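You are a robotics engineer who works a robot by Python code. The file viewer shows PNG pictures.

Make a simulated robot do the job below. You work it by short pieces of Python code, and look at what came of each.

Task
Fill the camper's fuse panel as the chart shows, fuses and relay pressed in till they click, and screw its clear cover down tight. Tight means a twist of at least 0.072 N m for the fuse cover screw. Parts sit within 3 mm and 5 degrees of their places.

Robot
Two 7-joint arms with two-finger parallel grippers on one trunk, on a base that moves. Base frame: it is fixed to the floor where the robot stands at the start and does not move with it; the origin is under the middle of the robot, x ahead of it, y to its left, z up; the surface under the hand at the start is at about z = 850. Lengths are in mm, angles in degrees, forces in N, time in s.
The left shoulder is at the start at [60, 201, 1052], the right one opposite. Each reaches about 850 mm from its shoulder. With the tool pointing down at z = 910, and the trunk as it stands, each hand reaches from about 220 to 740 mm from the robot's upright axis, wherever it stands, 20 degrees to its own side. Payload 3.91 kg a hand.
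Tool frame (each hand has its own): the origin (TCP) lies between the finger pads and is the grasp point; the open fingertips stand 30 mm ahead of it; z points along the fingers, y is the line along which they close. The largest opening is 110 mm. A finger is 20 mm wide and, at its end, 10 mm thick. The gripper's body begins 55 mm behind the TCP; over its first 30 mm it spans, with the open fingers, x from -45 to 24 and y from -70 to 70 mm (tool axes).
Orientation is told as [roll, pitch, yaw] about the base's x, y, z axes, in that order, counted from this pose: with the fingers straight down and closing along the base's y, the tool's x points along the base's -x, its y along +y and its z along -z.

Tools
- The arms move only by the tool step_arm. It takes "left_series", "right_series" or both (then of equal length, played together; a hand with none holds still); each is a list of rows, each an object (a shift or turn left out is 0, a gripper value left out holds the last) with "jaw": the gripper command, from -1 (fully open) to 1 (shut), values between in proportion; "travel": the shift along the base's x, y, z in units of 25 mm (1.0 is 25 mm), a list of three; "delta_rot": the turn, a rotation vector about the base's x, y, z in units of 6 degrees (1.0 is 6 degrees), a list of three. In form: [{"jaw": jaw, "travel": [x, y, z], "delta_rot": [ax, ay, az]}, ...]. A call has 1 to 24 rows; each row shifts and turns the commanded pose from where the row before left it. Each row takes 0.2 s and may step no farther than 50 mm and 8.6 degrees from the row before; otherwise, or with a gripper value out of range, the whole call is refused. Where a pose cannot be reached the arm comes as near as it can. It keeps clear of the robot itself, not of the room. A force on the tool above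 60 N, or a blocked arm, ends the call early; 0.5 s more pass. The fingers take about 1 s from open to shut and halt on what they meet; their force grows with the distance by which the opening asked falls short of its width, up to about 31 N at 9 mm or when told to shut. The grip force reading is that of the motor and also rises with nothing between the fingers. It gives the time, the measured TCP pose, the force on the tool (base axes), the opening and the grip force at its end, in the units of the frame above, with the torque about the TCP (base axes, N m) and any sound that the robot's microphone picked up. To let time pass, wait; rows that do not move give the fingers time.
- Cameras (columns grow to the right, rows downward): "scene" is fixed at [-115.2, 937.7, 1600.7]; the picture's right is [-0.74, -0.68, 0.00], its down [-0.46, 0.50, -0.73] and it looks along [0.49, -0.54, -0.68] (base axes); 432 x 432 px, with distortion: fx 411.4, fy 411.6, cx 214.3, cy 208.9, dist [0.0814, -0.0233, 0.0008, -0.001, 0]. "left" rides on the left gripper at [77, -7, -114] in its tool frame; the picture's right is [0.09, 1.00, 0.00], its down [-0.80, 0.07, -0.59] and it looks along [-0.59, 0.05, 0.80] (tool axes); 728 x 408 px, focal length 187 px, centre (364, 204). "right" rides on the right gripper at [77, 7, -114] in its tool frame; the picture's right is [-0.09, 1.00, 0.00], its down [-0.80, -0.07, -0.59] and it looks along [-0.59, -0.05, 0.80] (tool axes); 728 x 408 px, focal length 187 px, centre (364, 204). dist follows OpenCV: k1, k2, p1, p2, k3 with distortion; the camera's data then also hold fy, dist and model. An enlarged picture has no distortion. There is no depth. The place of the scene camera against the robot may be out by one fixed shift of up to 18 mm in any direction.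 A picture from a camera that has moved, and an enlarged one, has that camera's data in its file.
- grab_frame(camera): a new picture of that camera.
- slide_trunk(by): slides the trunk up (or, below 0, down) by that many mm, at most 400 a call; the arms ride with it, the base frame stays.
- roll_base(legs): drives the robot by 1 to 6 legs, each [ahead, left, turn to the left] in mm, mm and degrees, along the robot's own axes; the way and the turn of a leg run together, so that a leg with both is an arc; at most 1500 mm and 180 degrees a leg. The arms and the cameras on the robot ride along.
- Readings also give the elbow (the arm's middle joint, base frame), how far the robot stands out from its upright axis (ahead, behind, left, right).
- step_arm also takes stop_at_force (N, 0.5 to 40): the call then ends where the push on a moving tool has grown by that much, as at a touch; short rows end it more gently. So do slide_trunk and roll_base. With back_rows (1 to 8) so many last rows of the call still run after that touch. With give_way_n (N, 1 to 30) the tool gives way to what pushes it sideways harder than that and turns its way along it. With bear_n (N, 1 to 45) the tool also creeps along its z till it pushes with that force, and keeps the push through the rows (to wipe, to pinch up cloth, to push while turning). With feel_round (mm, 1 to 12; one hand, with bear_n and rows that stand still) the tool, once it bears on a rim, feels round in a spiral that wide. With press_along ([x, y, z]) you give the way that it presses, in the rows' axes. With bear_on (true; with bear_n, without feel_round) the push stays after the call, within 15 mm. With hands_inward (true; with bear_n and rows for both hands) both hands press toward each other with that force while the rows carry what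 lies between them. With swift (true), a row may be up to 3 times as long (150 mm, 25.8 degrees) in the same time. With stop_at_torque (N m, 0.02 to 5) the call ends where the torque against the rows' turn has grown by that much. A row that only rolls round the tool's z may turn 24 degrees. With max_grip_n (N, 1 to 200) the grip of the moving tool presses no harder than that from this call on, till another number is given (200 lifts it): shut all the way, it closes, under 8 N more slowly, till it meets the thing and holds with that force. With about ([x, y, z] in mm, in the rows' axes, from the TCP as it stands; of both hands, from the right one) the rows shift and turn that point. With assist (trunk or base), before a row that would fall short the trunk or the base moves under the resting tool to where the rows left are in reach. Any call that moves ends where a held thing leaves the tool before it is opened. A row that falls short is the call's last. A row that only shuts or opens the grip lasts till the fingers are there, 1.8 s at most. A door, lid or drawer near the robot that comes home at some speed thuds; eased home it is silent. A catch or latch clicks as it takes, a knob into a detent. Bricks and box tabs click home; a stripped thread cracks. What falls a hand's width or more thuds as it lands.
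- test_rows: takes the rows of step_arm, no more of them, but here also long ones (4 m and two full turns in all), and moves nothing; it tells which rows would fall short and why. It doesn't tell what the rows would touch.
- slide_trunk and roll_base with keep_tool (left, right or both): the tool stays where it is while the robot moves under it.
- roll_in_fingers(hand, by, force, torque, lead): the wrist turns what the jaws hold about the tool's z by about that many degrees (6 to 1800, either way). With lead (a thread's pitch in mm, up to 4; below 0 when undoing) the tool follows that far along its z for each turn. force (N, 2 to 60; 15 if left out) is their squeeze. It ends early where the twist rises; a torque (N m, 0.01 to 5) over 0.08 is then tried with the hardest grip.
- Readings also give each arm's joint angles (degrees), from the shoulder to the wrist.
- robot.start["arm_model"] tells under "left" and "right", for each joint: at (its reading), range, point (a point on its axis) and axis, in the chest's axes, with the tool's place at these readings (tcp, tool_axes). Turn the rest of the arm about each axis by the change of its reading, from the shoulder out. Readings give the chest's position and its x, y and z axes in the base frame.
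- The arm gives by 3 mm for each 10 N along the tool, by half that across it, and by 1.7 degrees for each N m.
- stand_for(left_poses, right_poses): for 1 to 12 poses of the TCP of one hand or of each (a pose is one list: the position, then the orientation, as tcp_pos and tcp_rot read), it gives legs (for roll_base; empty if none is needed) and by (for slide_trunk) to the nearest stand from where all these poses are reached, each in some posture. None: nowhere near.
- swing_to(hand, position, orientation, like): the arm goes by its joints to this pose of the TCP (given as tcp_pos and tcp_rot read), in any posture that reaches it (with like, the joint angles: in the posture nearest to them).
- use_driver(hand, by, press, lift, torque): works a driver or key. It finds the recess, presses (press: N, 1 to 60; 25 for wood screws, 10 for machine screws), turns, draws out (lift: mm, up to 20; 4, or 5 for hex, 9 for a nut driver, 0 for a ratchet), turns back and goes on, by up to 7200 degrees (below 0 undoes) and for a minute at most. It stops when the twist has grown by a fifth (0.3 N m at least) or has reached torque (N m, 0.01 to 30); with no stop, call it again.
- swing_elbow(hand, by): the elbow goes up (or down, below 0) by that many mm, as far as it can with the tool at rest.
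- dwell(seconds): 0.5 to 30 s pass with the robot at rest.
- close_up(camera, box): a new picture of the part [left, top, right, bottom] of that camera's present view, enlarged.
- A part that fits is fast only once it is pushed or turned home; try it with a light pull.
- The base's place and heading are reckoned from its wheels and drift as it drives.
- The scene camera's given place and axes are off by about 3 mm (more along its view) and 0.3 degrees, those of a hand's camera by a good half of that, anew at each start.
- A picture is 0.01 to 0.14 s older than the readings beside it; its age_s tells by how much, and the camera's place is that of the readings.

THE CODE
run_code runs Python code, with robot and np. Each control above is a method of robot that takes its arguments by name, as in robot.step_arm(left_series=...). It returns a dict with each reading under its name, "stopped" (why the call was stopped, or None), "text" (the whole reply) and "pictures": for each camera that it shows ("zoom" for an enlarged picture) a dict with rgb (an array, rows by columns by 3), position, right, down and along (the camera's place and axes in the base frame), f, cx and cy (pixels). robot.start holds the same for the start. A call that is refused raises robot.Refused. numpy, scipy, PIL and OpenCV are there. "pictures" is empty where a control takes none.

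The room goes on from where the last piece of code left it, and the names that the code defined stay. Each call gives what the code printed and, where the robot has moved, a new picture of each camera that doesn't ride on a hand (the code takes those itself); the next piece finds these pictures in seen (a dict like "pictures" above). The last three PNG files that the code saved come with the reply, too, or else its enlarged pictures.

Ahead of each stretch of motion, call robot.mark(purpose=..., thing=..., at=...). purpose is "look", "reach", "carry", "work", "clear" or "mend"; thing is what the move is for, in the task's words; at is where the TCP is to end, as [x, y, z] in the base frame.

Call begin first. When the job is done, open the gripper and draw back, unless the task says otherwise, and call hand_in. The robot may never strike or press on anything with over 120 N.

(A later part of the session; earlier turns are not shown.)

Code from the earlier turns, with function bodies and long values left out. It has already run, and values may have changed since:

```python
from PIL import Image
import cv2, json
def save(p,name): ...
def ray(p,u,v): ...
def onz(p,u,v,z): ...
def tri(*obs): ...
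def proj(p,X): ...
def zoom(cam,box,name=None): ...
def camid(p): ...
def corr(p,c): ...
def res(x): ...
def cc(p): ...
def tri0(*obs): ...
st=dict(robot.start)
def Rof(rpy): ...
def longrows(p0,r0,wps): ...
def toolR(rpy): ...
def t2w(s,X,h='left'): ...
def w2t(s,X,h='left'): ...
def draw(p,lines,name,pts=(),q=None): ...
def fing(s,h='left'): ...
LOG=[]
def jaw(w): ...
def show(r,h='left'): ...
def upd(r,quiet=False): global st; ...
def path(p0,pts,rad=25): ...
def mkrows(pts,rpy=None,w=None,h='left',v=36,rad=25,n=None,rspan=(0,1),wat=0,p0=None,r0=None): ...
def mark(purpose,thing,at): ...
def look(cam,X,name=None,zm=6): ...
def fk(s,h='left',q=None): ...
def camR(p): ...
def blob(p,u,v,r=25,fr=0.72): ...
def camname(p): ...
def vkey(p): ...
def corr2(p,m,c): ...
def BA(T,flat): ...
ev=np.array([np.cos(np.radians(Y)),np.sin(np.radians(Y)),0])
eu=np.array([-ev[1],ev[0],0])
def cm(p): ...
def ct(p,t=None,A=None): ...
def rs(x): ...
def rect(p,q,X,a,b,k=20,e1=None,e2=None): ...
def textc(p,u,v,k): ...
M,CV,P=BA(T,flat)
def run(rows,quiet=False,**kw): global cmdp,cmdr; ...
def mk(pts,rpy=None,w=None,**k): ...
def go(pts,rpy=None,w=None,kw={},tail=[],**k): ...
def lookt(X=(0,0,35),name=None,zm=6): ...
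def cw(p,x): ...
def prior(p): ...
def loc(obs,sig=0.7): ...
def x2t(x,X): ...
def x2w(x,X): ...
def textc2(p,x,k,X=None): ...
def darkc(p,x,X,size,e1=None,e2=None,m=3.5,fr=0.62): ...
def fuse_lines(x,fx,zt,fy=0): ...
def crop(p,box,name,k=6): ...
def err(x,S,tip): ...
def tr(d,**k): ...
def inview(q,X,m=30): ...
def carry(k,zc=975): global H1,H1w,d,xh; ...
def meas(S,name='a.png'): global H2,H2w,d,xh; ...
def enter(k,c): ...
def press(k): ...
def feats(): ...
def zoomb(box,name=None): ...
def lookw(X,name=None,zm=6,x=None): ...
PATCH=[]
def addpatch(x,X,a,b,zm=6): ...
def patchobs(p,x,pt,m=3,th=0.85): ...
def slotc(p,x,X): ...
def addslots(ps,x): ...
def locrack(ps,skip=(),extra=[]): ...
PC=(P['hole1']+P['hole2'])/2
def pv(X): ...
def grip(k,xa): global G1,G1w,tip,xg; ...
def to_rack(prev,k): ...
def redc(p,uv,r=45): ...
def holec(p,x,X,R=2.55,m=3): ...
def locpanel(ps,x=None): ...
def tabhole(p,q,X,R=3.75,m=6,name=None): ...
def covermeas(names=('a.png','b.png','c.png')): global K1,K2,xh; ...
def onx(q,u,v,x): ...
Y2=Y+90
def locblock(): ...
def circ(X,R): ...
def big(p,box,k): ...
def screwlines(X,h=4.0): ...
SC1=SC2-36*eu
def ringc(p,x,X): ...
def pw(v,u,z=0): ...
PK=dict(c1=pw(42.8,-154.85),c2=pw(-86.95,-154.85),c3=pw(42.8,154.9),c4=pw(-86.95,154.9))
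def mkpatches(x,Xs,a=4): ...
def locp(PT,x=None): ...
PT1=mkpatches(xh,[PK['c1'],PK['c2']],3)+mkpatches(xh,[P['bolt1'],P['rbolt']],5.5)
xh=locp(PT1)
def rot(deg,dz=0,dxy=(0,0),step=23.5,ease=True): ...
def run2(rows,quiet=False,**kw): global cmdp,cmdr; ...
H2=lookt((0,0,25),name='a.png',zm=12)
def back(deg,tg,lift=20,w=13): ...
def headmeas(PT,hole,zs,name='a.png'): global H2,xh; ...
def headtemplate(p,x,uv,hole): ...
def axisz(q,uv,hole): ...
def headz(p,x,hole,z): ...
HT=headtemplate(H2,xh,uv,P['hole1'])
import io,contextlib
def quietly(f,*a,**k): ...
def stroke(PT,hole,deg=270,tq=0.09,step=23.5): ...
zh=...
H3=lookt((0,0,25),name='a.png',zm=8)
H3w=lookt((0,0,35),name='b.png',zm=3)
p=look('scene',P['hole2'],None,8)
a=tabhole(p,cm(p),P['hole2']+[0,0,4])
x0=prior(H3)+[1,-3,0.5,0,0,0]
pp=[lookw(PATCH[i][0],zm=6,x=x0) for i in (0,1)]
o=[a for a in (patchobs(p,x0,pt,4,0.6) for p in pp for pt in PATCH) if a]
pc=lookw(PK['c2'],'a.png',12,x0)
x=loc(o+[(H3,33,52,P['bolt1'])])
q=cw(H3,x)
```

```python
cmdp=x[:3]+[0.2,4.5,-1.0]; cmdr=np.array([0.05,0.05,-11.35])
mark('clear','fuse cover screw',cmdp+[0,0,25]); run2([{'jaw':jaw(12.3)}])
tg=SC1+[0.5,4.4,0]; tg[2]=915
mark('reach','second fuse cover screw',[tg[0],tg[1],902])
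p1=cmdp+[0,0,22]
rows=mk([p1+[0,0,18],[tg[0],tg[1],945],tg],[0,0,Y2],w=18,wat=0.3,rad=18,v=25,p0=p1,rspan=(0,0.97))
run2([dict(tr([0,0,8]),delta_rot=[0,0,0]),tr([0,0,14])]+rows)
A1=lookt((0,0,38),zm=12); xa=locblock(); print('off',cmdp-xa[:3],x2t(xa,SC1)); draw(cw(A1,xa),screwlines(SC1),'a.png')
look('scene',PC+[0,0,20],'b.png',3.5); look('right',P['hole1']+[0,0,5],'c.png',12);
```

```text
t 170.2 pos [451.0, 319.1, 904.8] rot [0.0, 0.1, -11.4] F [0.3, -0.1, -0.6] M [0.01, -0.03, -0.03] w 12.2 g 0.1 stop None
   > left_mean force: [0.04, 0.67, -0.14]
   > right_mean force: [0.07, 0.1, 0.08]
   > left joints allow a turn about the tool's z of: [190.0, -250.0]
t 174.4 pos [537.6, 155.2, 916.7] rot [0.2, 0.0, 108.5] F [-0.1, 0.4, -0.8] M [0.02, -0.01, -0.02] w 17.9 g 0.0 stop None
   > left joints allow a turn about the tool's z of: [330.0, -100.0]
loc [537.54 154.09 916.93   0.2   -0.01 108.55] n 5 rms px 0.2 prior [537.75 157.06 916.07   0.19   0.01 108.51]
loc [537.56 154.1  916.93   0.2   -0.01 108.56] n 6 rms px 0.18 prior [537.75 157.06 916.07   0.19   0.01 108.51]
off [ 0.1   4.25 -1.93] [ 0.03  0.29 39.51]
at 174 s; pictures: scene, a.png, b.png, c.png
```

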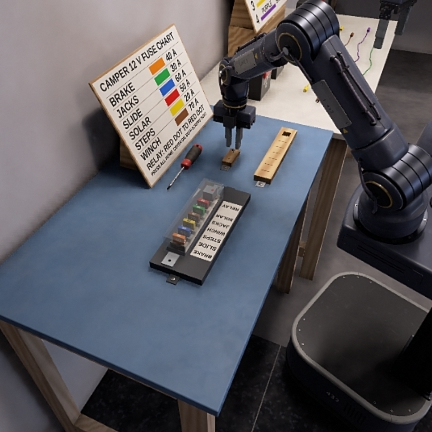

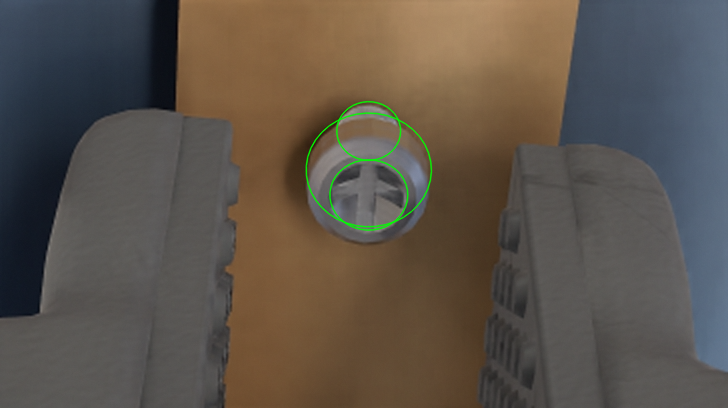

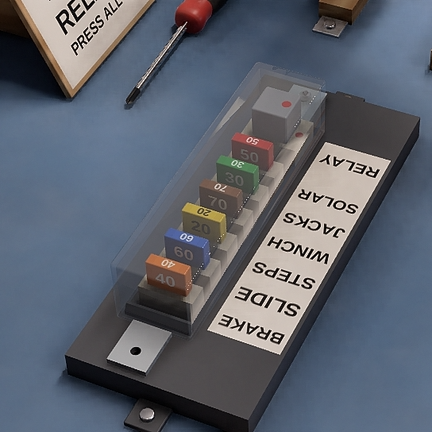

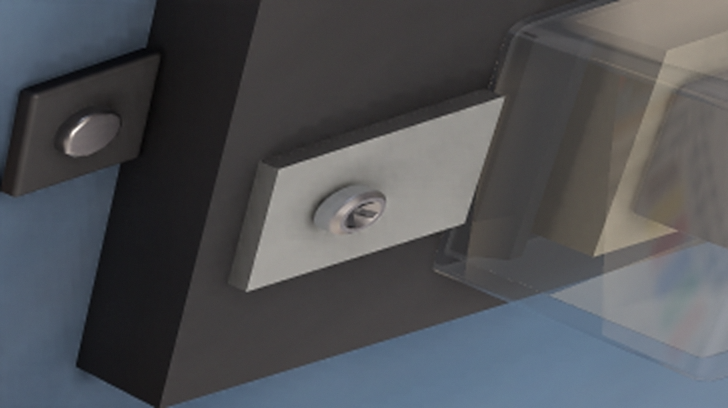

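```python
go([np.r_[cmdp[:2]+[0.05,-0.05],901.0]],None,n=3)
G1=lookt((0,0,25),zm=12); xg=locblock(); print('off',cmdp-xg[:3],x2t(xg,SC1))
f=x2t(xg,SC1)+[-0.12,-0.08,0]
rows=[{'jaw':1.0}]
if abs(f[0])>0.4: rows=[tr(-0.85*f[0]*eu)]+rows
assert abs(f[1])<1.2 and 23<f[2]<26.2
run2(rows)
G1=lookt((0,0,25),zm=12); xg=locblock(); print('off',cmdp-xg[:3],x2t(xg,SC1))
draw(cw(G1,xg),screwlines(SC1),'a.png')
p=look('scene',P['hole2'],None,8); a=tabhole(p,cm(p),P['hole2']+[0,0,4]); TH2=a[0]; print('far tab',pv(a[0])-pv(P['hole2']))
```

```text
t 175.3 pos [536.7, 156.2, 900.9] rot [0.1, 0.0, 108.3] F [1.0, -1.0, -0.8] M [-0.01, 0.01, -0.02] w 17.9 g 0.1 stop None
   > left joints allow a turn about the tool's z of: [330.0, -100.0]
loc [537.82 153.88 901.83   0.1    0.01 108.39] n 5 rms px 0.19 prior [538.65 156.71 901.29   0.09   0.04 108.35]
loc [537.82 153.89 901.82   0.1   -0.   108.41] n 6 rms px 0.17 prior [538.65 156.71 901.29   0.09   0.04 108.35]
off [-0.11  4.41 -0.82] [-0.26  0.57 24.41]
t 176.1 pos [536.5, 155.7, 900.8] rot [0.2, -0.1, 108.8] F [-0.6, -0.3, -0.4] M [-0.04, 0.02, -0.01] w 8.0 g 31.0 stop None
   > left_mean force: [-0.07, 0.08, -0.07]
   > right_mean force: [-0.06, -0.4, 0.05]
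   > left joints allow a turn about the tool's z of: [330.0, -100.0]
loc [537.3  153.84 901.97   0.18  -0.07 108.9 ] n 5 rms px 0.11 prior [537.78 157.12 901.88   0.18  -0.05 108.86]
loc [537.29 153.84 901.97   0.18  -0.07 108.91] n 6 rms px 0.12 prior [537.78 157.12 901.88   0.18  -0.05 108.86]
off [ 0.42  4.46 -0.97] [-0.11  0.01 24.55]
far tab [0.62 0.76 4.  ]
at 176 s; pictures: scene, a.png
```

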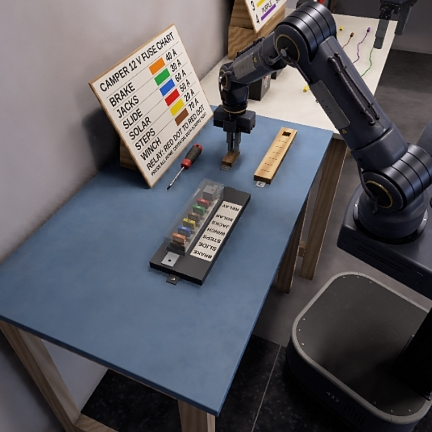

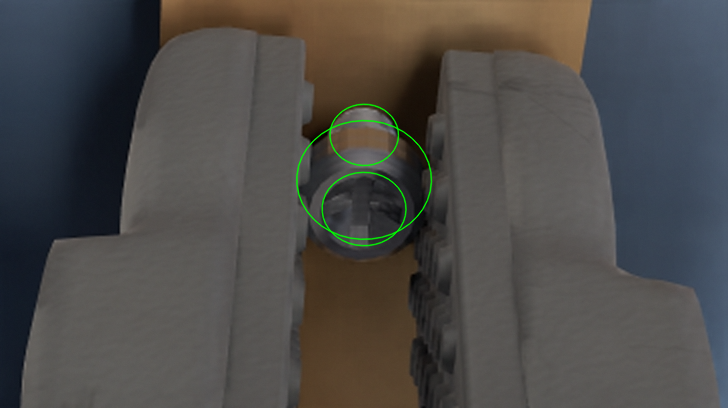

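```python
stip=np.array([-0.25,-0.3,42.5]); cmdr=np.array([0.12,-0.03,108.7])
tg=P['hole2']+[0.1,4.5,0]+1.0*eu+0.3*ev; tg[2]=919.5
mark('carry','second fuse cover screw to the tab at the BRAKE end',[tg[0],tg[1],907])
p1=cmdp+[0,0,14]
rows=mk([[cmdp[0],cmdp[1],985],np.r_[(tg+14*eu)[:2],985],np.r_[(tg+5*eu)[:2],932],tg],[0,0,Y2+42],rad=28,v=32,p0=p1,rspan=(0.05,0.8))
run2([tr([0,0,5]),tr([0,0,9])]+rows)
H1=lookt((0,0,35),name='b.png',zm=10); G2=lookt((0,0,25),zm=12); print(prior(H1),st['left_joint angles'])
x0=prior(H1)+[1,-3.5,0.5,0,0,0]
ps=[lookw(X,zm=12,x=x0) for X in (PK['c3'],PK['c4'],P['bolt2'])]+[G2]
Image.fromarray(np.vstack([np.hstack([p['rgb'][54:354,214:514] for p in ps[i:i+2]]) for i in(0,2)]).astype(np.uint8)).save('a.png')
H1w=lookt((0,0,35),name='c.png',zm=2)
```

```text
t 181.8 pos [364.2, 575.7, 919.6] rot [-0.4, 0.2, 150.6] F [-0.5, -0.2, -0.1] M [0.0, 0.02, -0.01] w 8.0 g 30.7 stop None
   > left joints allow a turn about the tool's z of: [300.0, -110.0]
[363.6  576.02 920.44  -0.34   0.22 150.64] [33.5, 27.4, -19.9, 83.6, -4.4, 54.5, 102.5]
at 182 s; pictures: scene, b.png, a.png, c.png
```

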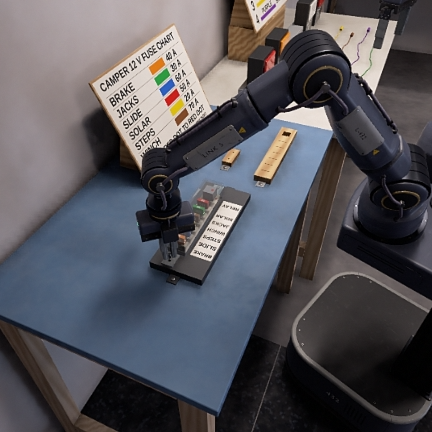

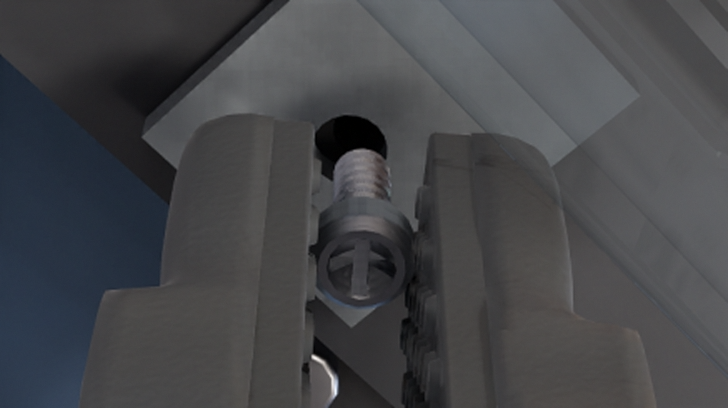

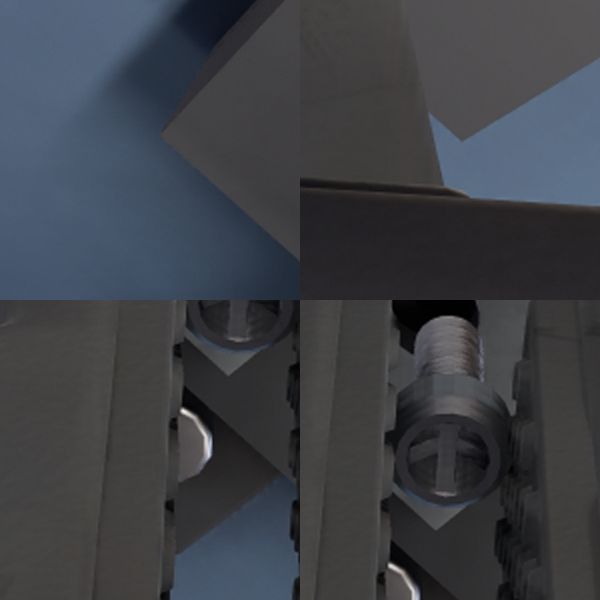

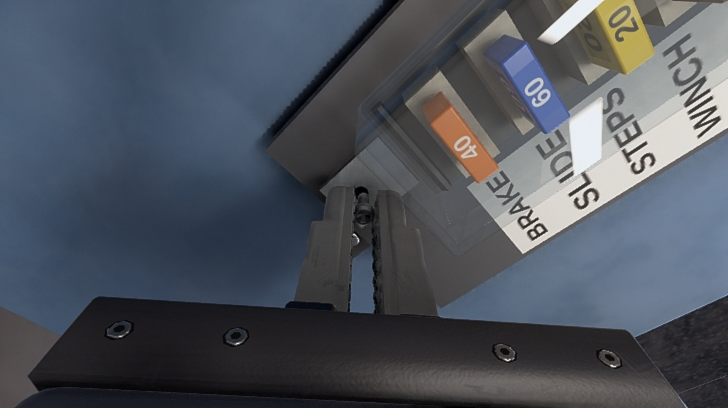

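```python
pp=[lookw(PATCH[i][0],zm=6,x=x0) for i in (3,5,6)]
o=[a for a in (patchobs(p,x0,PATCH[i],5,0.7) for p,i in zip(pp,(3,5,6))) if a]; print(len(o))
xh=loc([(ps[0],214+162,54+133,PK['c3']),(ps[1],214+162,54+141.5,PK['c4'])]+o,sig=1.5)
stip=np.array([-0.3,-0.2,42.5])
d=err(xh,P['hole2'],stip); print('off',cmdp-xh[:3],x2t(xh,P['hole2']))
print('tab corners',[pv(onz(cw(H1,xh),*uv,874.7))-pv(P['hole2']) for uv in[(142,137),(640,95),(352,328)]])
q=big(cw(H1,xh),(300,90,410,200),6); q['rgb']=np.clip(q['rgb']*2.5,0,255)
draw(q,[circ(TH2,3.5),circ(P['hole2'],2.55),circ(x2w(xh,stip),2.2)],'a.png')
LX=[onz(cw(H1w,xh),*uv,870.9) for uv in[(531,230),(579,196),(645,160)]]
PT2=mkpatches(xh,[PK['c3']],3)+mkpatches(xh,[PK['c4']],2)+mkpatches(xh,LX,6)
S8=look('scene',P['hole2']+[0,0,10],'b.png',16)
```

```text
3
loc [363.96 574.   920.82  -0.35   0.2  150.71] n 5 rms px 0.43 prior [363.6  576.02 920.44  -0.34   0.22 150.64]
to go  v 0.16  u -0.19  z -7.62
off [ 0.37  5.89 -1.32] [-0.08 -0.15 50.12]
tab corners [array([14.55, 14.08,  4.  ]), array([-13.3 , -21.95,   4.  ]), array([-13.44,  14.02,   4.  ])]
at 182 s; pictures: a.png, b.png
```

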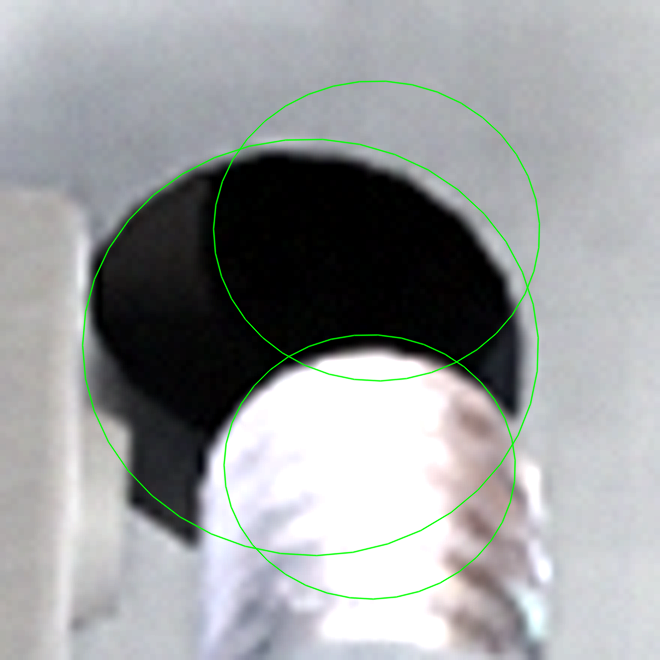

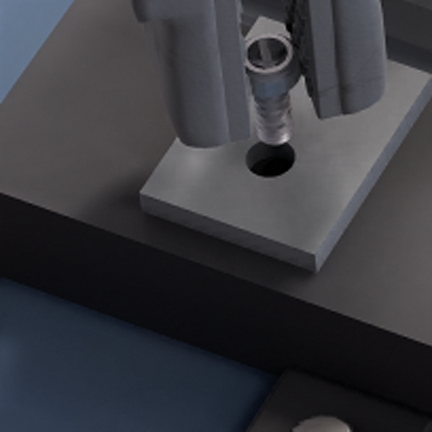

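```python
cmdr=np.array([-0.25,0.15,150.7])
go([cmdp+[0,0,-5.9]+0.15*eu],[0,0,150.7],n=4,kw=dict(stop_at_force=3))
xh=locp(PT2); d=err(xh,P['hole2'],stip); print('off',cmdp-xh[:3]); H2=lookt((0,0,25),name='a.png',zm=12); look('scene',P['hole2']+[0,0,10],'b.png',16);
```

```text
t 182.8 pos [363.6, 576.9, 913.8] rot [0.2, 0.0, 150.6] F [0.4, 0.7, -0.4] M [-0.01, -0.01, 0.0] w 8.0 g 31.1 stop None
   > left joints allow a turn about the tool's z of: [300.0, -110.0]
loc [364.37 574.97 915.4    0.24   0.01 150.73] n 5 rms px 0.07 prior [364.04 579.6  914.69   0.26   0.01 150.63]
loc [364.39 574.94 915.36   0.24  -0.01 150.71] n 5 rms px 0.06 prior [364.04 579.6  914.69   0.26   0.01 150.63]
to go  v -0.12  u -0.76  z -2.16
off [-0.11  5.1  -1.76]
at 183 s; pictures: scene, a.png, b.png
```

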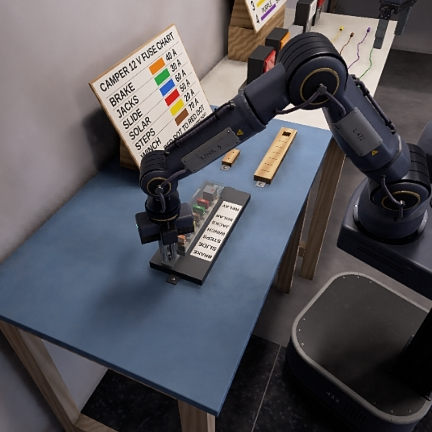

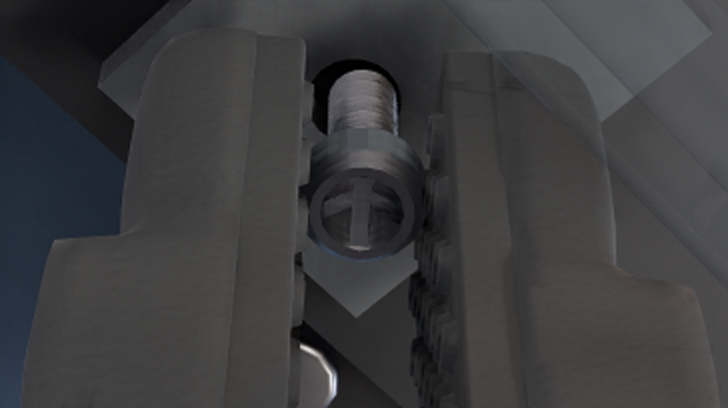

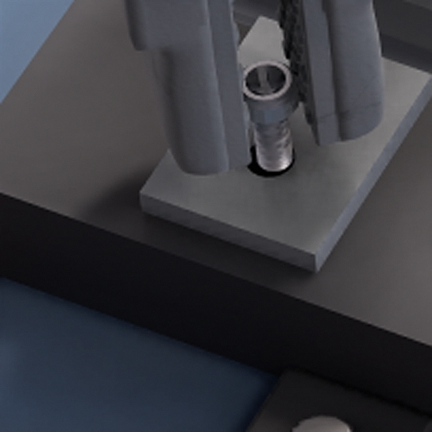

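```python
run2([tr([d[0]*1.1,d[1]*1.1,-0.5]),tr([0,0,-0.8])]+[tr([0,0,-1.0])]*8,stop_at_force=3)
xh=locp(PT2); d=err(xh,P['hole2'],stip); print('off',cmdp-xh[:3]); H2=lookt((0,0,25),name='a.png',zm=12); look('scene',P['hole2']+[0,0,10],'b.png',16);
```

```text
t 185.3 pos [363.0, 576.4, 907.3] rot [0.2, 0.0, 150.6] F [-0.8, 0.4, 0.4] M [0.04, 0.04, -0.02] w 8.0 g 30.7 stop stopped in row 10 (left hand): the force on the tool changed by as much as was asked; the commanded pose now lies on the row's line, as far along as the tool got
   > left joints allow a turn about the tool's z of: [300.0, -110.0]
   > stopped in row 10 (left hand): the force on the tool changed by as much as was asked; the commanded pose now lies on the row's line, as far along as the tool got
loc [364.37 574.54 907.42   0.08   0.02 150.86] n 4 rms px 0.35 prior [364.02 576.86 905.81   0.18  -0.01 150.66]
loc [364.39 574.55 907.41   0.1    0.01 150.85] n 4 rms px 0.27 prior [364.02 576.86 905.81   0.18  -0.01 150.66]
to go  v -0.08  u -0.46  z 5.79
off [ 0.04  4.65 -2.61]
at 185 s; pictures: scene, a.png, b.png
```

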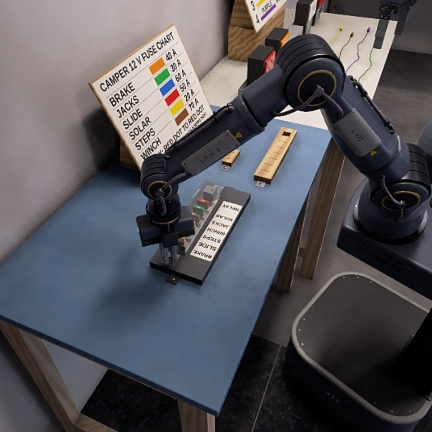

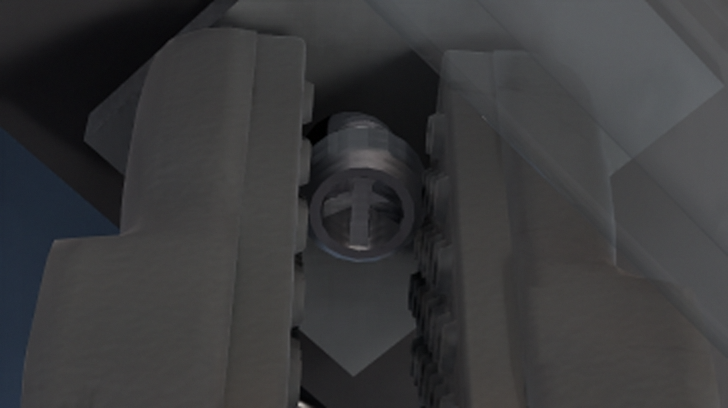

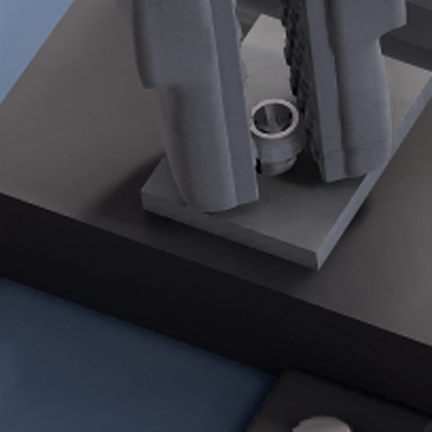

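```python
cmdp[2]=905.9; cmdr=np.array([0.15,0,150.7])
mark('work','turn the second fuse cover screw in',cmdp)
rows=rot(-264,-0.6,(0,-0.1)); t_=robot.test_rows(left_series=rows)['text']; print(t_)
assert 'every row' in t_
r=run2(rows,stop_at_torque=0.12); print(st['left_joint angles'])
H3=lookt((0,0,25),name='b.png',zm=8)
if not r['stopped']:
    back(264,[364.4,579.1,907.0]); headmeas(PT2,P['hole2'],[882.5]); zh=headz(H2,xh,P['hole2'],882.5)
look('scene',P['hole2']+[0,0,10],'c.png',16);
```

```text
every row is in reach
t 188.2 pos [362.7, 576.9, 906.8] rot [0.0, 0.1, -113.4] F [-2.5, 1.9, -0.8] M [0.1, 0.08, 0.04] w 8.0 g 31.0 stop None
   > left joints allow a turn about the tool's z of: [40.0, -360.0]
[69.4, 31.2, 32.5, 83.7, -36.2, 59.7, -140.1]
t 192.5 pos [364.4, 576.1, 906.7] rot [0.3, 0.0, 150.7] F [0.1, -0.7, 0.3] M [0.0, 0.02, -0.03] w 13.0 g 0.1 stop None
   > left joints allow a turn about the tool's z of: [300.0, -110.0]
loc [364.83 574.55 908.53   0.2    0.01 150.94] n 4 rms px 0.29 prior [364.64 578.56 907.45   0.28  -0.01 150.76]
loc [364.85 574.54 908.51   0.21   0.   150.93] n 4 rms px 0.2 prior [364.64 578.56 907.45   0.28  -0.01 150.76]
axis in tool [-0.41  0.34 30.51] tips over tab 3.81 off [-0.45  4.56 -1.51]
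head top 883.06 gap 4.36 match 0.75
at 193 s; pictures: scene, b.png, a.png, c.png
```

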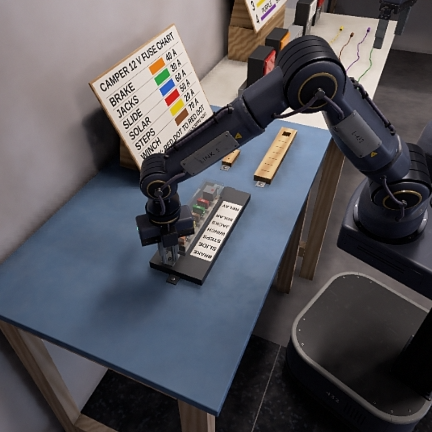

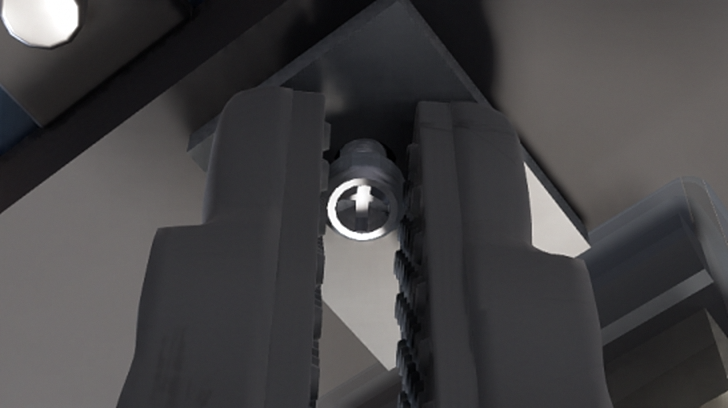

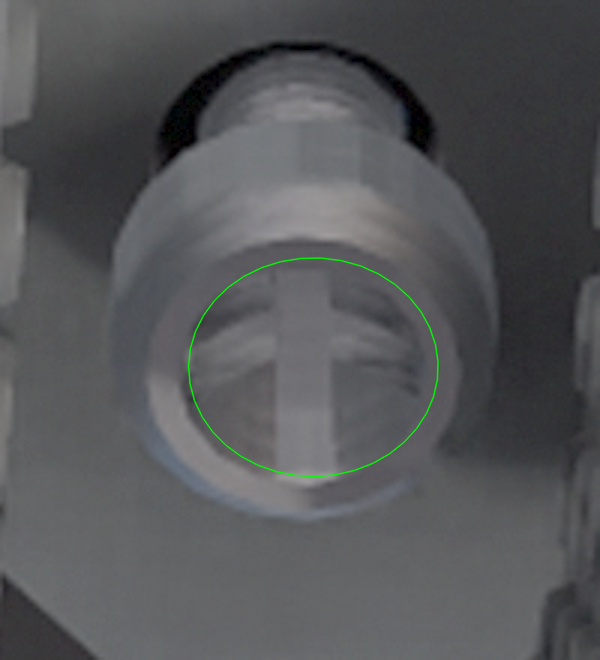

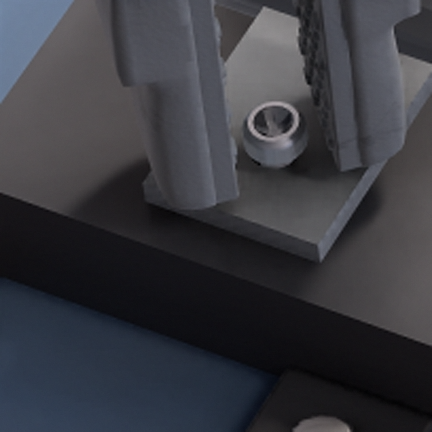

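```python
HT1=HT.copy()
uv=(264+304/3,80+371/3); zh=axisz(cw(H2,xh),uv,P['hole2']); print(zh); HT=headtemplate(H2,xh,uv,P['hole2'])
def cycle(PT,hole,deg,tq=0.1,last=False):
    global zh,tgt
    r=run2([{'jaw':1.0}],quiet=True); x=quietly(locp,PT); h=x[2]-30-874.7; c0=cmdp.copy()
    print('grip',r['left_grip_width'],r['left_wrist_force'],r['left_moment'],'axis',x2t(x,np.r_[hole[:2],878]),'tips %.2f'%h)
    assert 6.5<r['left_grip_width']<9.5
    r=run2(rot(-deg,-0.8*deg/360),stop_at_torque=tq)
    if r['stopped'] or last: return False
    gap=zh-878.7-0.6; want=max(1.6,gap-0.6)
    tgt=np.r_[c0[:2],c0[2]+np.clip(want-(h+xh[2]-904.7)/2,-1,1)]
    back(deg,tgt); quietly(headmeas,PT,hole,[zh-0.6]); a=x2t(xh,np.r_[hole[:2],878]); print('open: axis',a,'tips %.2f'%(xh[2]-904.7),cmdp); zh=headz(H2,xh,hole,zh-0.6)
    return not st['stopped'] and np.abs(a[:2]).max()<1.6 and 0.9<xh[2]-904.7<zh-874.7-2.2
for i in range(3):
    if not cycle(PT2,P['hole2'],264): break
look('scene',P['hole2']+[0,0,10],'c.png',16);
```

```text
882.6440611746639
grip 8.1 [0.6, 0.2, -0.6] [-0.05, -0.03, 0.02] axis [-0.98 -0.04 30.5 ] tips 3.80
t 196.3 pos [364.1, 577.3, 907.1] rot [0.0, -0.2, -113.5] F [-0.7, 3.5, 0.5] M [0.14, 0.09, -0.03] w 8.1 g 30.6 stop None
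   > left joints allow a turn about the tool's z of: [40.0, -360.0]
t 200.4 pos [363.7, 576.1, 906.6] rot [0.2, 0.0, 150.9] F [-0.7, -0.8, 0.4] M [-0.03, 0.02, -0.03] w 12.7 g 0.1 stop None
   > left joints allow a turn about the tool's z of: [300.0, -110.0]
open: axis [-0.14 -0.19 29.61] tips 2.91 [364.4 579.1 906. ]
head top 882.12 gap 3.42 match 0.92
grip 7.9 [1.6, 0.9, -0.2] [0.09, -0.01, -0.03] axis [-0.47  0.09 29.91] tips 3.21
t 204.4 pos [362.4, 577.9, 907.0] rot [0.2, 0.2, -113.4] F [0.4, 2.8, -0.2] M [0.07, 0.03, -0.01] w 7.7 g 31.0 stop None
   > left joints allow a turn about the tool's z of: [40.0, -360.0]
t 208.6 pos [363.8, 577.1, 906.1] rot [0.2, 0.1, 150.7] F [0.0, -0.5, -0.4] M [-0.01, -0.04, 0.01] w 12.9 g 0.2 stop None
   > left joints allow a turn about the tool's z of: [310.0, -110.0]
open: axis [-0.58  0.31 29.27] tips 2.57 [364.4  579.1  905.15]
head top 881.67 gap 2.97 match 0.88
grip 7.7 [0.3, 0.9, 0.4] [0.02, 0.0, -0.03] axis [ 0.45  0.19 29.49] tips 2.79
t 212.6 pos [363.2, 575.3, 905.4] rot [-0.2, -0.2, -113.4] F [-1.2, -0.1, 0.0] M [0.08, 0.05, 0.02] w 7.6 g 31.4 stop None
   > left joints allow a turn about the tool's z of: [40.0, -360.0]
t 216.7 pos [363.7, 576.7, 905.7] rot [0.3, -0.2, 150.9] F [-0.3, 0.0, 0.9] M [-0.01, -0.02, 0.01] w 12.6 g 0.0 stop None
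   > left joints allow a turn about the tool's z of: [310.0, -110.0]
open: axis [ 0.68 -0.24 29.58] tips 2.88 [364.4  579.1  904.24]
head top 881.21 gap 2.51 match 0.84
at 217 s; pictures: scene, a.png, c.png
```

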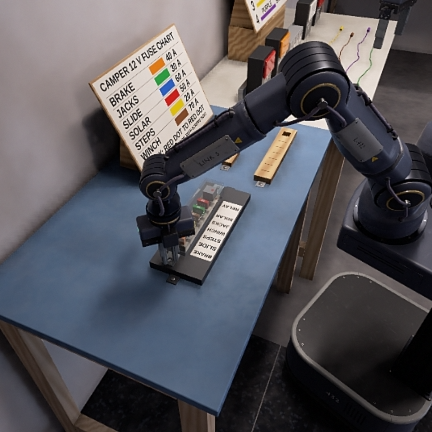

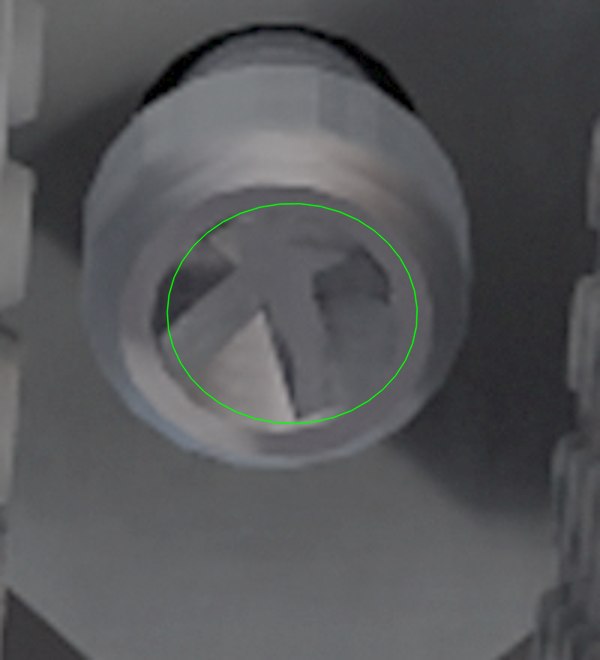

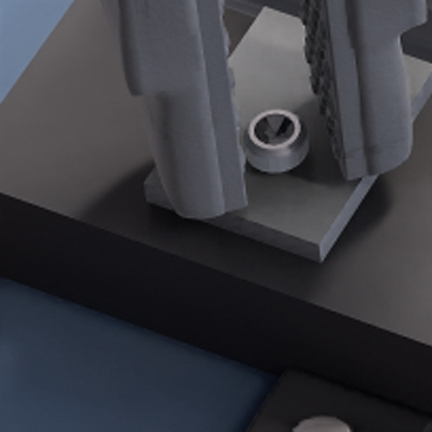

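```python
def ringfit(p,q,hole,z,name=None):
    X=np.r_[hole[:2],z]; im,W=rect(p,q,X,7,7,k=15); g=im.astype(np.float32).mean(2)
    yy,xx=np.mgrid[:135,:135]; r=np.hypot(yy-67,xx-67)/15; tp=((r>2.85)&(r<3.65)).astype(np.float32); mk_=((r>2.2)&(r<4.3)).astype(np.float32)
    tp=(tp-tp.sum()/mk_.sum())*mk_; c=cv2.matchTemplate(g,tp,cv2.TM_CCORR); i,j=np.unravel_index(np.argmax(c),c.shape)
    return axisz(q,proj(q,W[i+67,j+67]),hole)
def scenez(hole,z,name='c.png',cam='scene'):
    p=look(cam,hole+[0,0,10],name,16); zz=ringfit(p,cm(p),hole,z); print(cam,'head top %.2f'%zz); return zz
scenez(P['hole2'],zh); locp(PT2)
for i in range(2):
    ok=cycle(PT2,P['hole2'],264); 
    if not ok: break
    scenez(P['hole2'],zh)
```

```text
scene head top 880.40
loc [363.65 574.54 907.58   0.24  -0.08 151.16] n 4 rms px 0.43 prior [363.69 577.83 907.17   0.33  -0.12 150.96]
loc [363.65 574.55 907.58   0.25  -0.08 151.17] n 4 rms px 0.38 prior [363.69 577.83 907.17   0.33  -0.12 150.96]
grip 7.6 [0.7, 0.5, 0.4] [0.03, -0.02, -0.03] axis [ 0.21  0.11 29.56] tips 2.86
t 220.6 pos [363.9, 577.1, 905.5] rot [0.2, -0.1, -113.2] F [-1.5, 2.7, 1.2] M [0.04, 0.02, 0.03] w 7.6 g 31.2 stop None
   > left joints allow a turn about the tool's z of: [40.0, -360.0]
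t 224.8 pos [362.6, 575.2, 905.2] rot [0.2, 0.0, 150.9] F [0.2, -0.1, -0.2] M [-0.02, 0.0, -0.02] w 13.5 g 0.1 stop None
   > left joints allow a turn about the tool's z of: [310.0, -110.0]
open: axis [ 0.14 -0.8  29.02] tips 2.33 [364.4  579.1  903.24]
head top 880.60 gap 1.90 match 0.82
scene head top 879.79
grip 7.7 [1.5, 2.2, 0.2] [0.08, -0.01, 0.01] axis [-0.19  0.11 29.31] tips 2.61
t 228.6 pos [362.1, 577.9, 904.5] rot [0.0, 0.3, -113.5] F [-0.8, 2.8, 1.0] M [0.09, 0.01, 0.04] w 7.8 g 31.7 stop None
   > left joints allow a turn about the tool's z of: [40.0, -360.0]
t 232.8 pos [362.6, 578.0, 904.8] rot [0.4, -0.3, 150.7] F [0.4, 0.2, 0.2] M [0.0, -0.01, -0.02] w 12.7 g 0.1 stop None
   > left joints allow a turn about the tool's z of: [310.0, -110.0]
open: axis [ 0.21  0.77 29.17] tips 2.46 [364.4  579.1  902.37]
head top 880.05 gap 1.35 match 0.80
scene head top 879.24
at 233 s; pictures: scene, a.png, c.png
```

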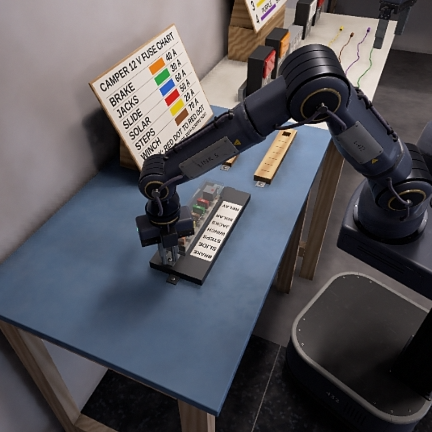

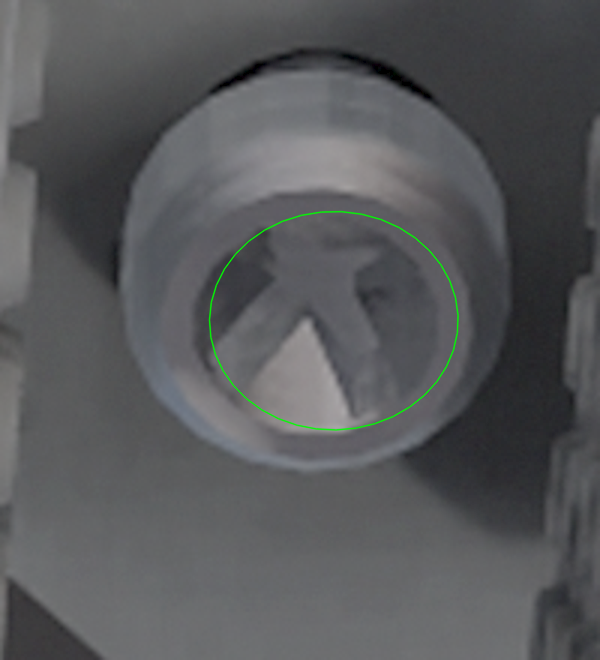

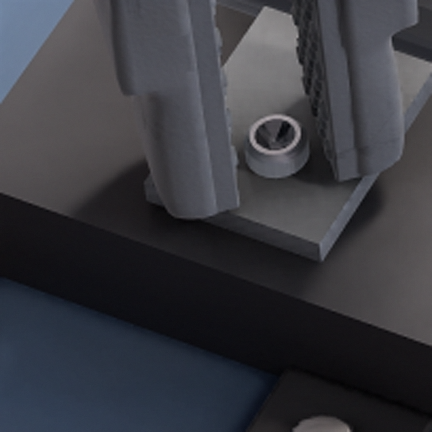

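```python
a=x2t(xh,np.r_[P['hole2'][:2],878])
run2([tr(np.r_[(toolR(xh[3:6])@np.array([0.0,0.3,0]))[:2],-1.0])])
headmeas(PT2,P['hole2'],[879.3])
ps=[lookw(pt[0],None,6,xh) for pt in PT2]
for p,pt in zip(ps,PT2):
    a=patchobs(p,xh,pt,2,0.5); print(a and (np.array(a[1:3])-proj(cw(p,xh),a[3])))
Image.fromarray(np.vstack([np.hstack([p['rgb'][104:304,264:464] for p in ps[:4]]),np.hstack([p['rgb'][104:304,264:464] for p in ps[4:]*4])]).astype(np.uint8)).save('b.png')
S8=look('scene',P['hole2']+[0,0,10],None,16); w_=st['left_grip_width']/2+1
draw(big(cm(S8),(120,20,432,290),2),[[x2w(xh,X) for X in[(9.55,g*w_,10),(9.55,g*w_,30),(-9.55,g*w_,30),(-9.55,g*w_,10)]] for g in(-1,1)]+[circ(P['hole2']+[0,0,4],4.55)],'c.png')
```

```text
t 233.3 pos [364.4, 576.6, 905.8] rot [0.3, -0.2, 150.4] F [0.0, -0.9, -0.1] M [0.01, 0.02, -0.01] w 12.7 g 0.0 stop None
   > left joints allow a turn about the tool's z of: [310.0, -110.0]
loc [364.24 574.37 906.48   0.18  -0.12 150.71] n 4 rms px 0.39 prior [363.09 577.57 906.18   0.28  -0.17 150.41]
loc [364.24 574.39 906.5    0.18  -0.12 150.72] n 4 rms px 0.39 prior [363.09 577.57 906.18   0.28  -0.17 150.41]
axis in tool [ 0.1  -0.07 28.5 ] tips over tab 1.80 off [ 0.01  4.45 -5.13]
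[-0.03  0.07]
None
[-0.27  0.87]
[-0.11  0.15]
[ 0.08 -0.51]
at 233 s; pictures: scene, a.png, b.png, c.png
```

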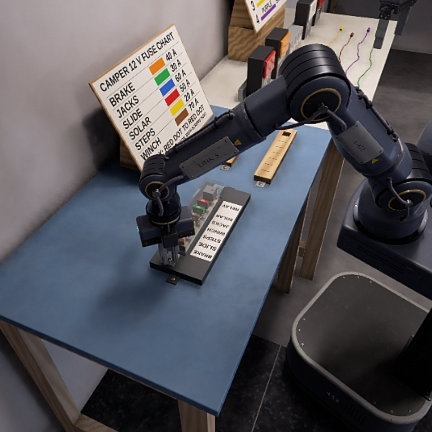

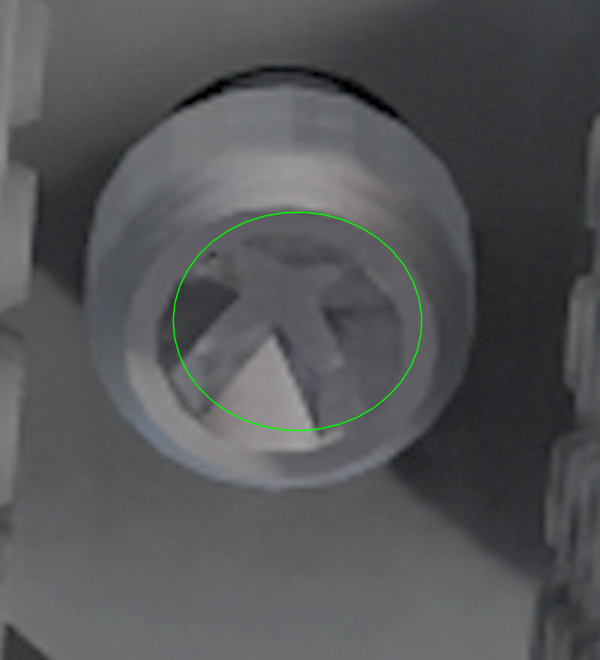

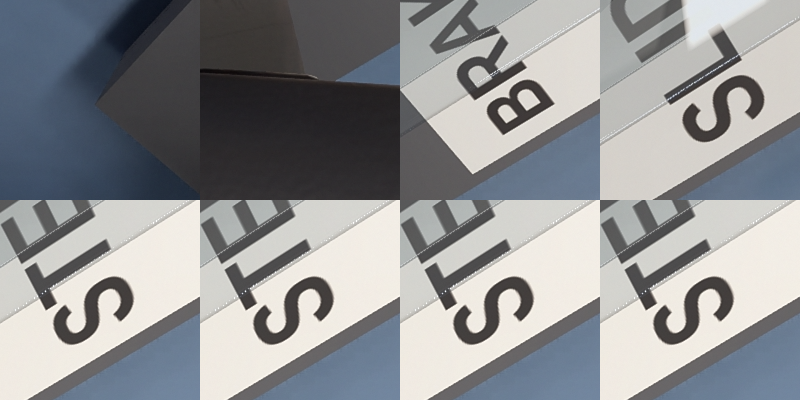

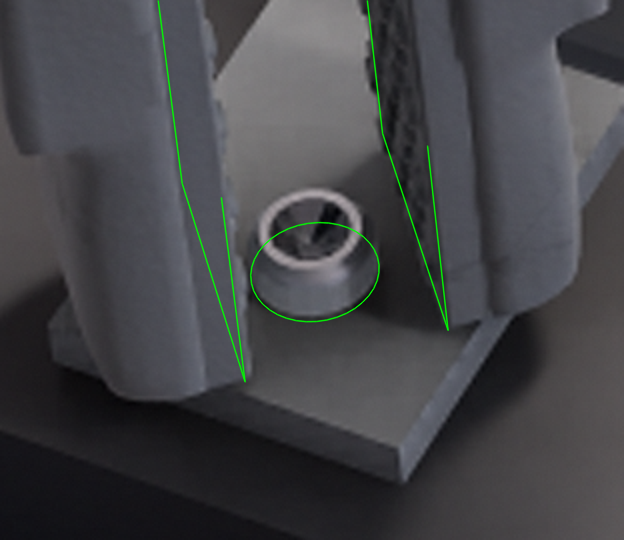

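```python
print(tri((cw(H2,xh),264+282/3,80+338/3),(cm(S8),120+310/2,20+228/2)),P['hole2'])
r=run2([{'jaw':jaw(4.3)}])
r=run2(rot(-264,-0.6,step=18),stop_at_torque=0.06)
H3=lookt((0,0,25),name='a.png',zm=12); scenez(P['hole2'],879)
```

```text
(array([364.13, 574.62, 879.68]), [0.16, 0.16]) [364.27 574.35 870.7 ]
t 234.3 pos [364.4, 576.9, 905.6] rot [0.4, -0.2, 150.9] F [1.7, 1.8, 0.4] M [0.01, -0.02, 0.01] w 8.1 g 22.7 stop None
   > left_mean force: [0.49, 0.66, 0.12]
   > right_mean force: [-0.13, 0.21, -0.07]
   > left joints allow a turn about the tool's z of: [310.0, -110.0]
t 237.9 pos [362.5, 575.4, 904.0] rot [0.0, -0.2, -90.1] F [-0.3, -2.2, 0.0] M [-0.03, 0.02, -0.03] w 8.1 g 23.0 stop stopped in row 16 (left hand): the torque grew by the amount asked; the commanded pose is now the measured one
   > left joints allow a turn about the tool's z of: [70.0, -350.0]
   > stopped in row 16 (left hand): the torque grew by the amount asked; the commanded pose is now the measured one
scene head top 881.71
at 238 s; pictures: scene, a.png, c.png
```

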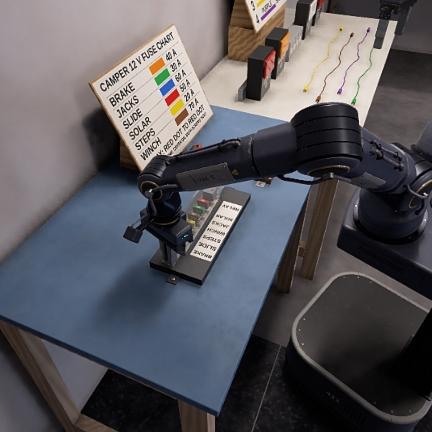

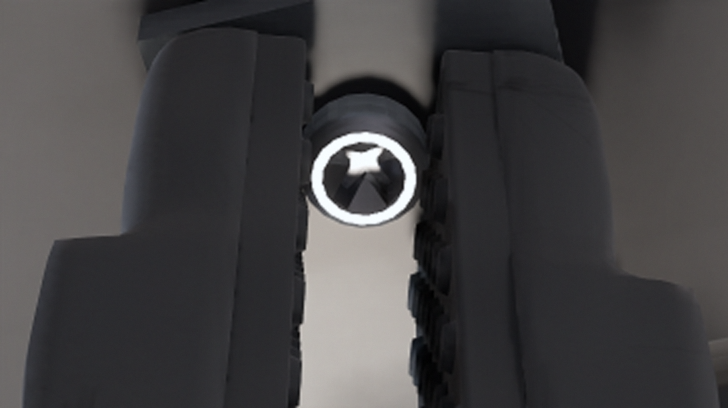

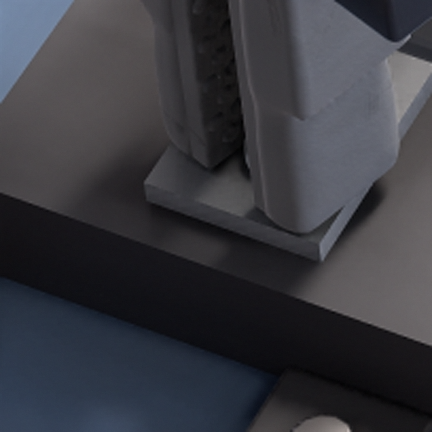

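```python
r=run2([dict(delta_rot=[0,0,-1.5/6])]*4+[{}]*2,stop_at_torque=0.14)
print([l for l in r['text'].split('\n') if 'moment' in l or 'torque' in l])
H4=lookt((0,0,25),name='a.png',zm=12); H4w=lookt((0,0,30),name='b.png',zm=3)
```

```text
t 239.1 pos [362.3, 575.6, 904.0] rot [0.1, -0.4, -96.2] F [-0.1, -0.6, 0.2] M [-0.01, 0.01, 0.05] w 8.1 g 22.9 stop None
   > left_mean force: [-0.29, -0.53, 0.56]
   > right_mean force: [-0.15, -0.05, 0.22]
   > left joints allow a turn about the tool's z of: [60.0, -360.0]
['left_moment: [-0.01, 0.01, 0.05]', 'right_moment: [0.01, 0.04, -0.03]']
at 239 s; pictures: scene, a.png, b.png
```

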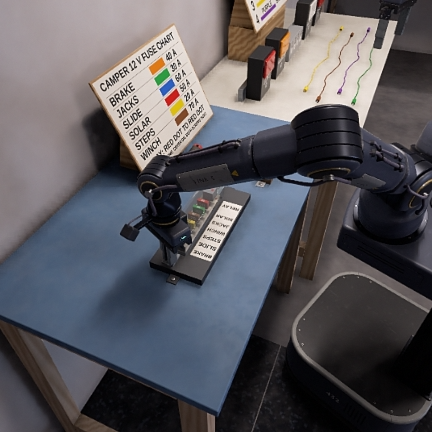

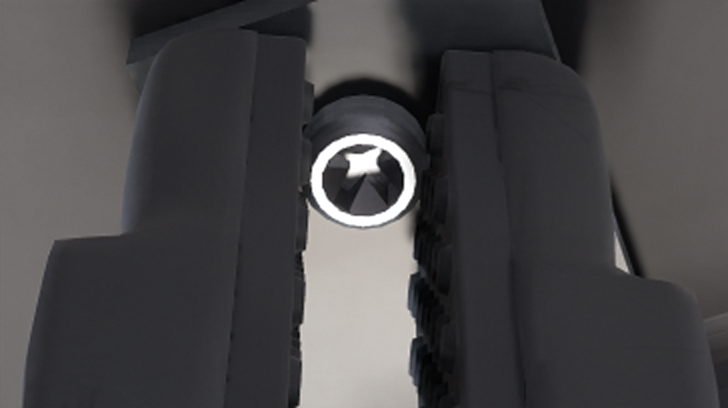

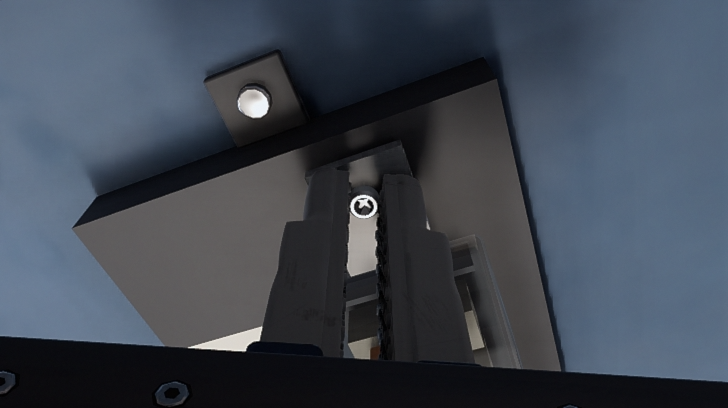

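```python
x0=prior(H4)+[1,-2,0,0,0,0]
ps=[lookw(X,zm=12,x=x0) for X in (PK['c3'],PK['c4'],P['bolt2'])]+[H4]
Image.fromarray(np.vstack([np.hstack([p['rgb'][54:354,214:514] for p in ps[i:i+2]]) for i in(0,2)]).astype(np.uint8)).save('a.png')
def headtop(p,uv,z=26.5):
    q=ct(p); X=onz(q,*uv,z); im,W=rect(p,q,X,5.5,5.5,k=30,e1=np.array([-1.,0,0]),e2=np.array([0,1.,0])); return np.clip(255*(im/255.)**0.55,0,255).astype(np.uint8)
Image.fromarray(np.hstack([headtop(H2,(264+282/3,80+338/3)),headtop(H3,(364.5,178)),headtop(H4,(363,179.5))])).save('b.png')
```

```text
at 239 s; pictures: a.png, b.png
```

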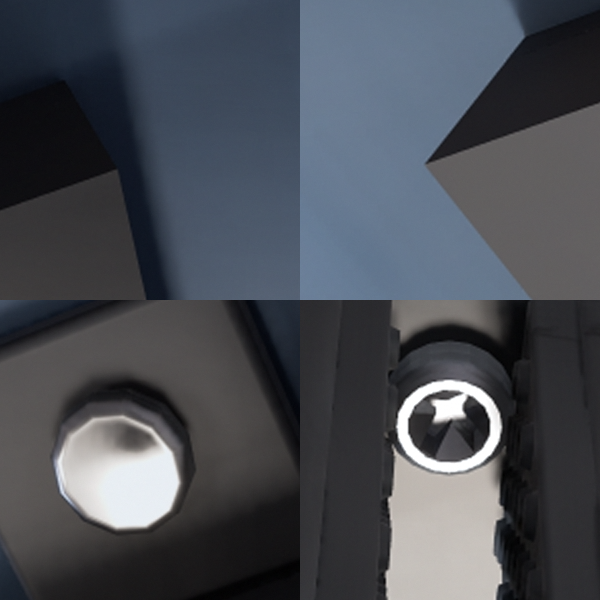

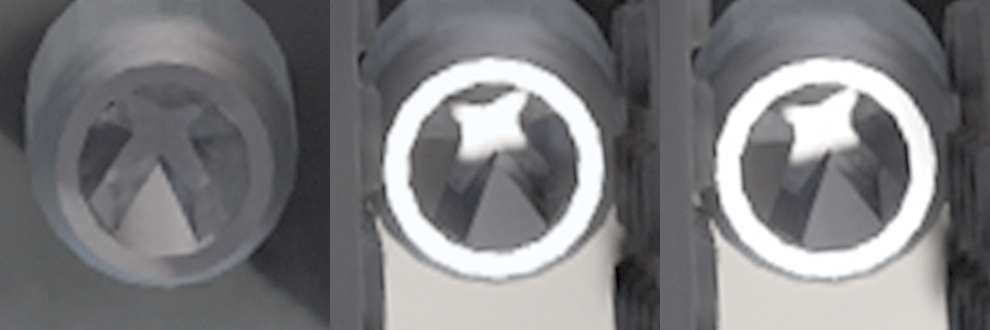

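```python
x=loc([(ps[0],214+118,54+169,PK['c3']),(ps[1],214+126,54+163,PK['c4']),(ps[2],214+122,54+174,P['bolt2'])],sig=1.5)
print('tips',x[2]-904.7,'head',axisz(cw(H4,x),(363,179.5),P['hole2']),axisz(cw(H4,x),(363,179.5),np.array([364.13,574.62,0])),x2t(x,np.r_[P['hole2'][:2],878]))
print('tab corner',pv(onz(cw(H4w,x),403,147,874.7))-pv(P['hole2']),pv(onz(cw(H4,x),127,64,874.7))-pv(P['hole2']))
print(np.std([l['right_moment'][2] for l in LOG]),np.mean([l['left_moment'][2] for l in LOG if l['left_grasp_force']<1]))
PT3=mkpatches(x,[PK['c3'],PK['c4']],3)+mkpatches(x,[P['bolt2']],5.5); x3=x.copy()
print(st['left_joint angles'],st['left_elbow'])
```

```text
loc [364.17 573.43 904.91   0.1   -0.33 -96.2 ] n 3 rms px 2.97 prior [361.13 574.36 905.28   0.11  -0.34 -96.2 ]
tips 0.20683088277439765 head 878.3355034593764 878.8108430593395 [ 1.08 -0.04 26.9 ]
tab corner [15.22 11.46  4.  ] [-12.97  12.19   4.  ]
0.01746710278212393 -0.003529411764705883
[76.5, 34.2, 44.0, 83.7, -43.3, 63.0, -118.7] [105.9, 471.4, 1251.3]
at 239 s; pictures: 688_zoom.png, 689_zoom.png, 690_zoom.png
```

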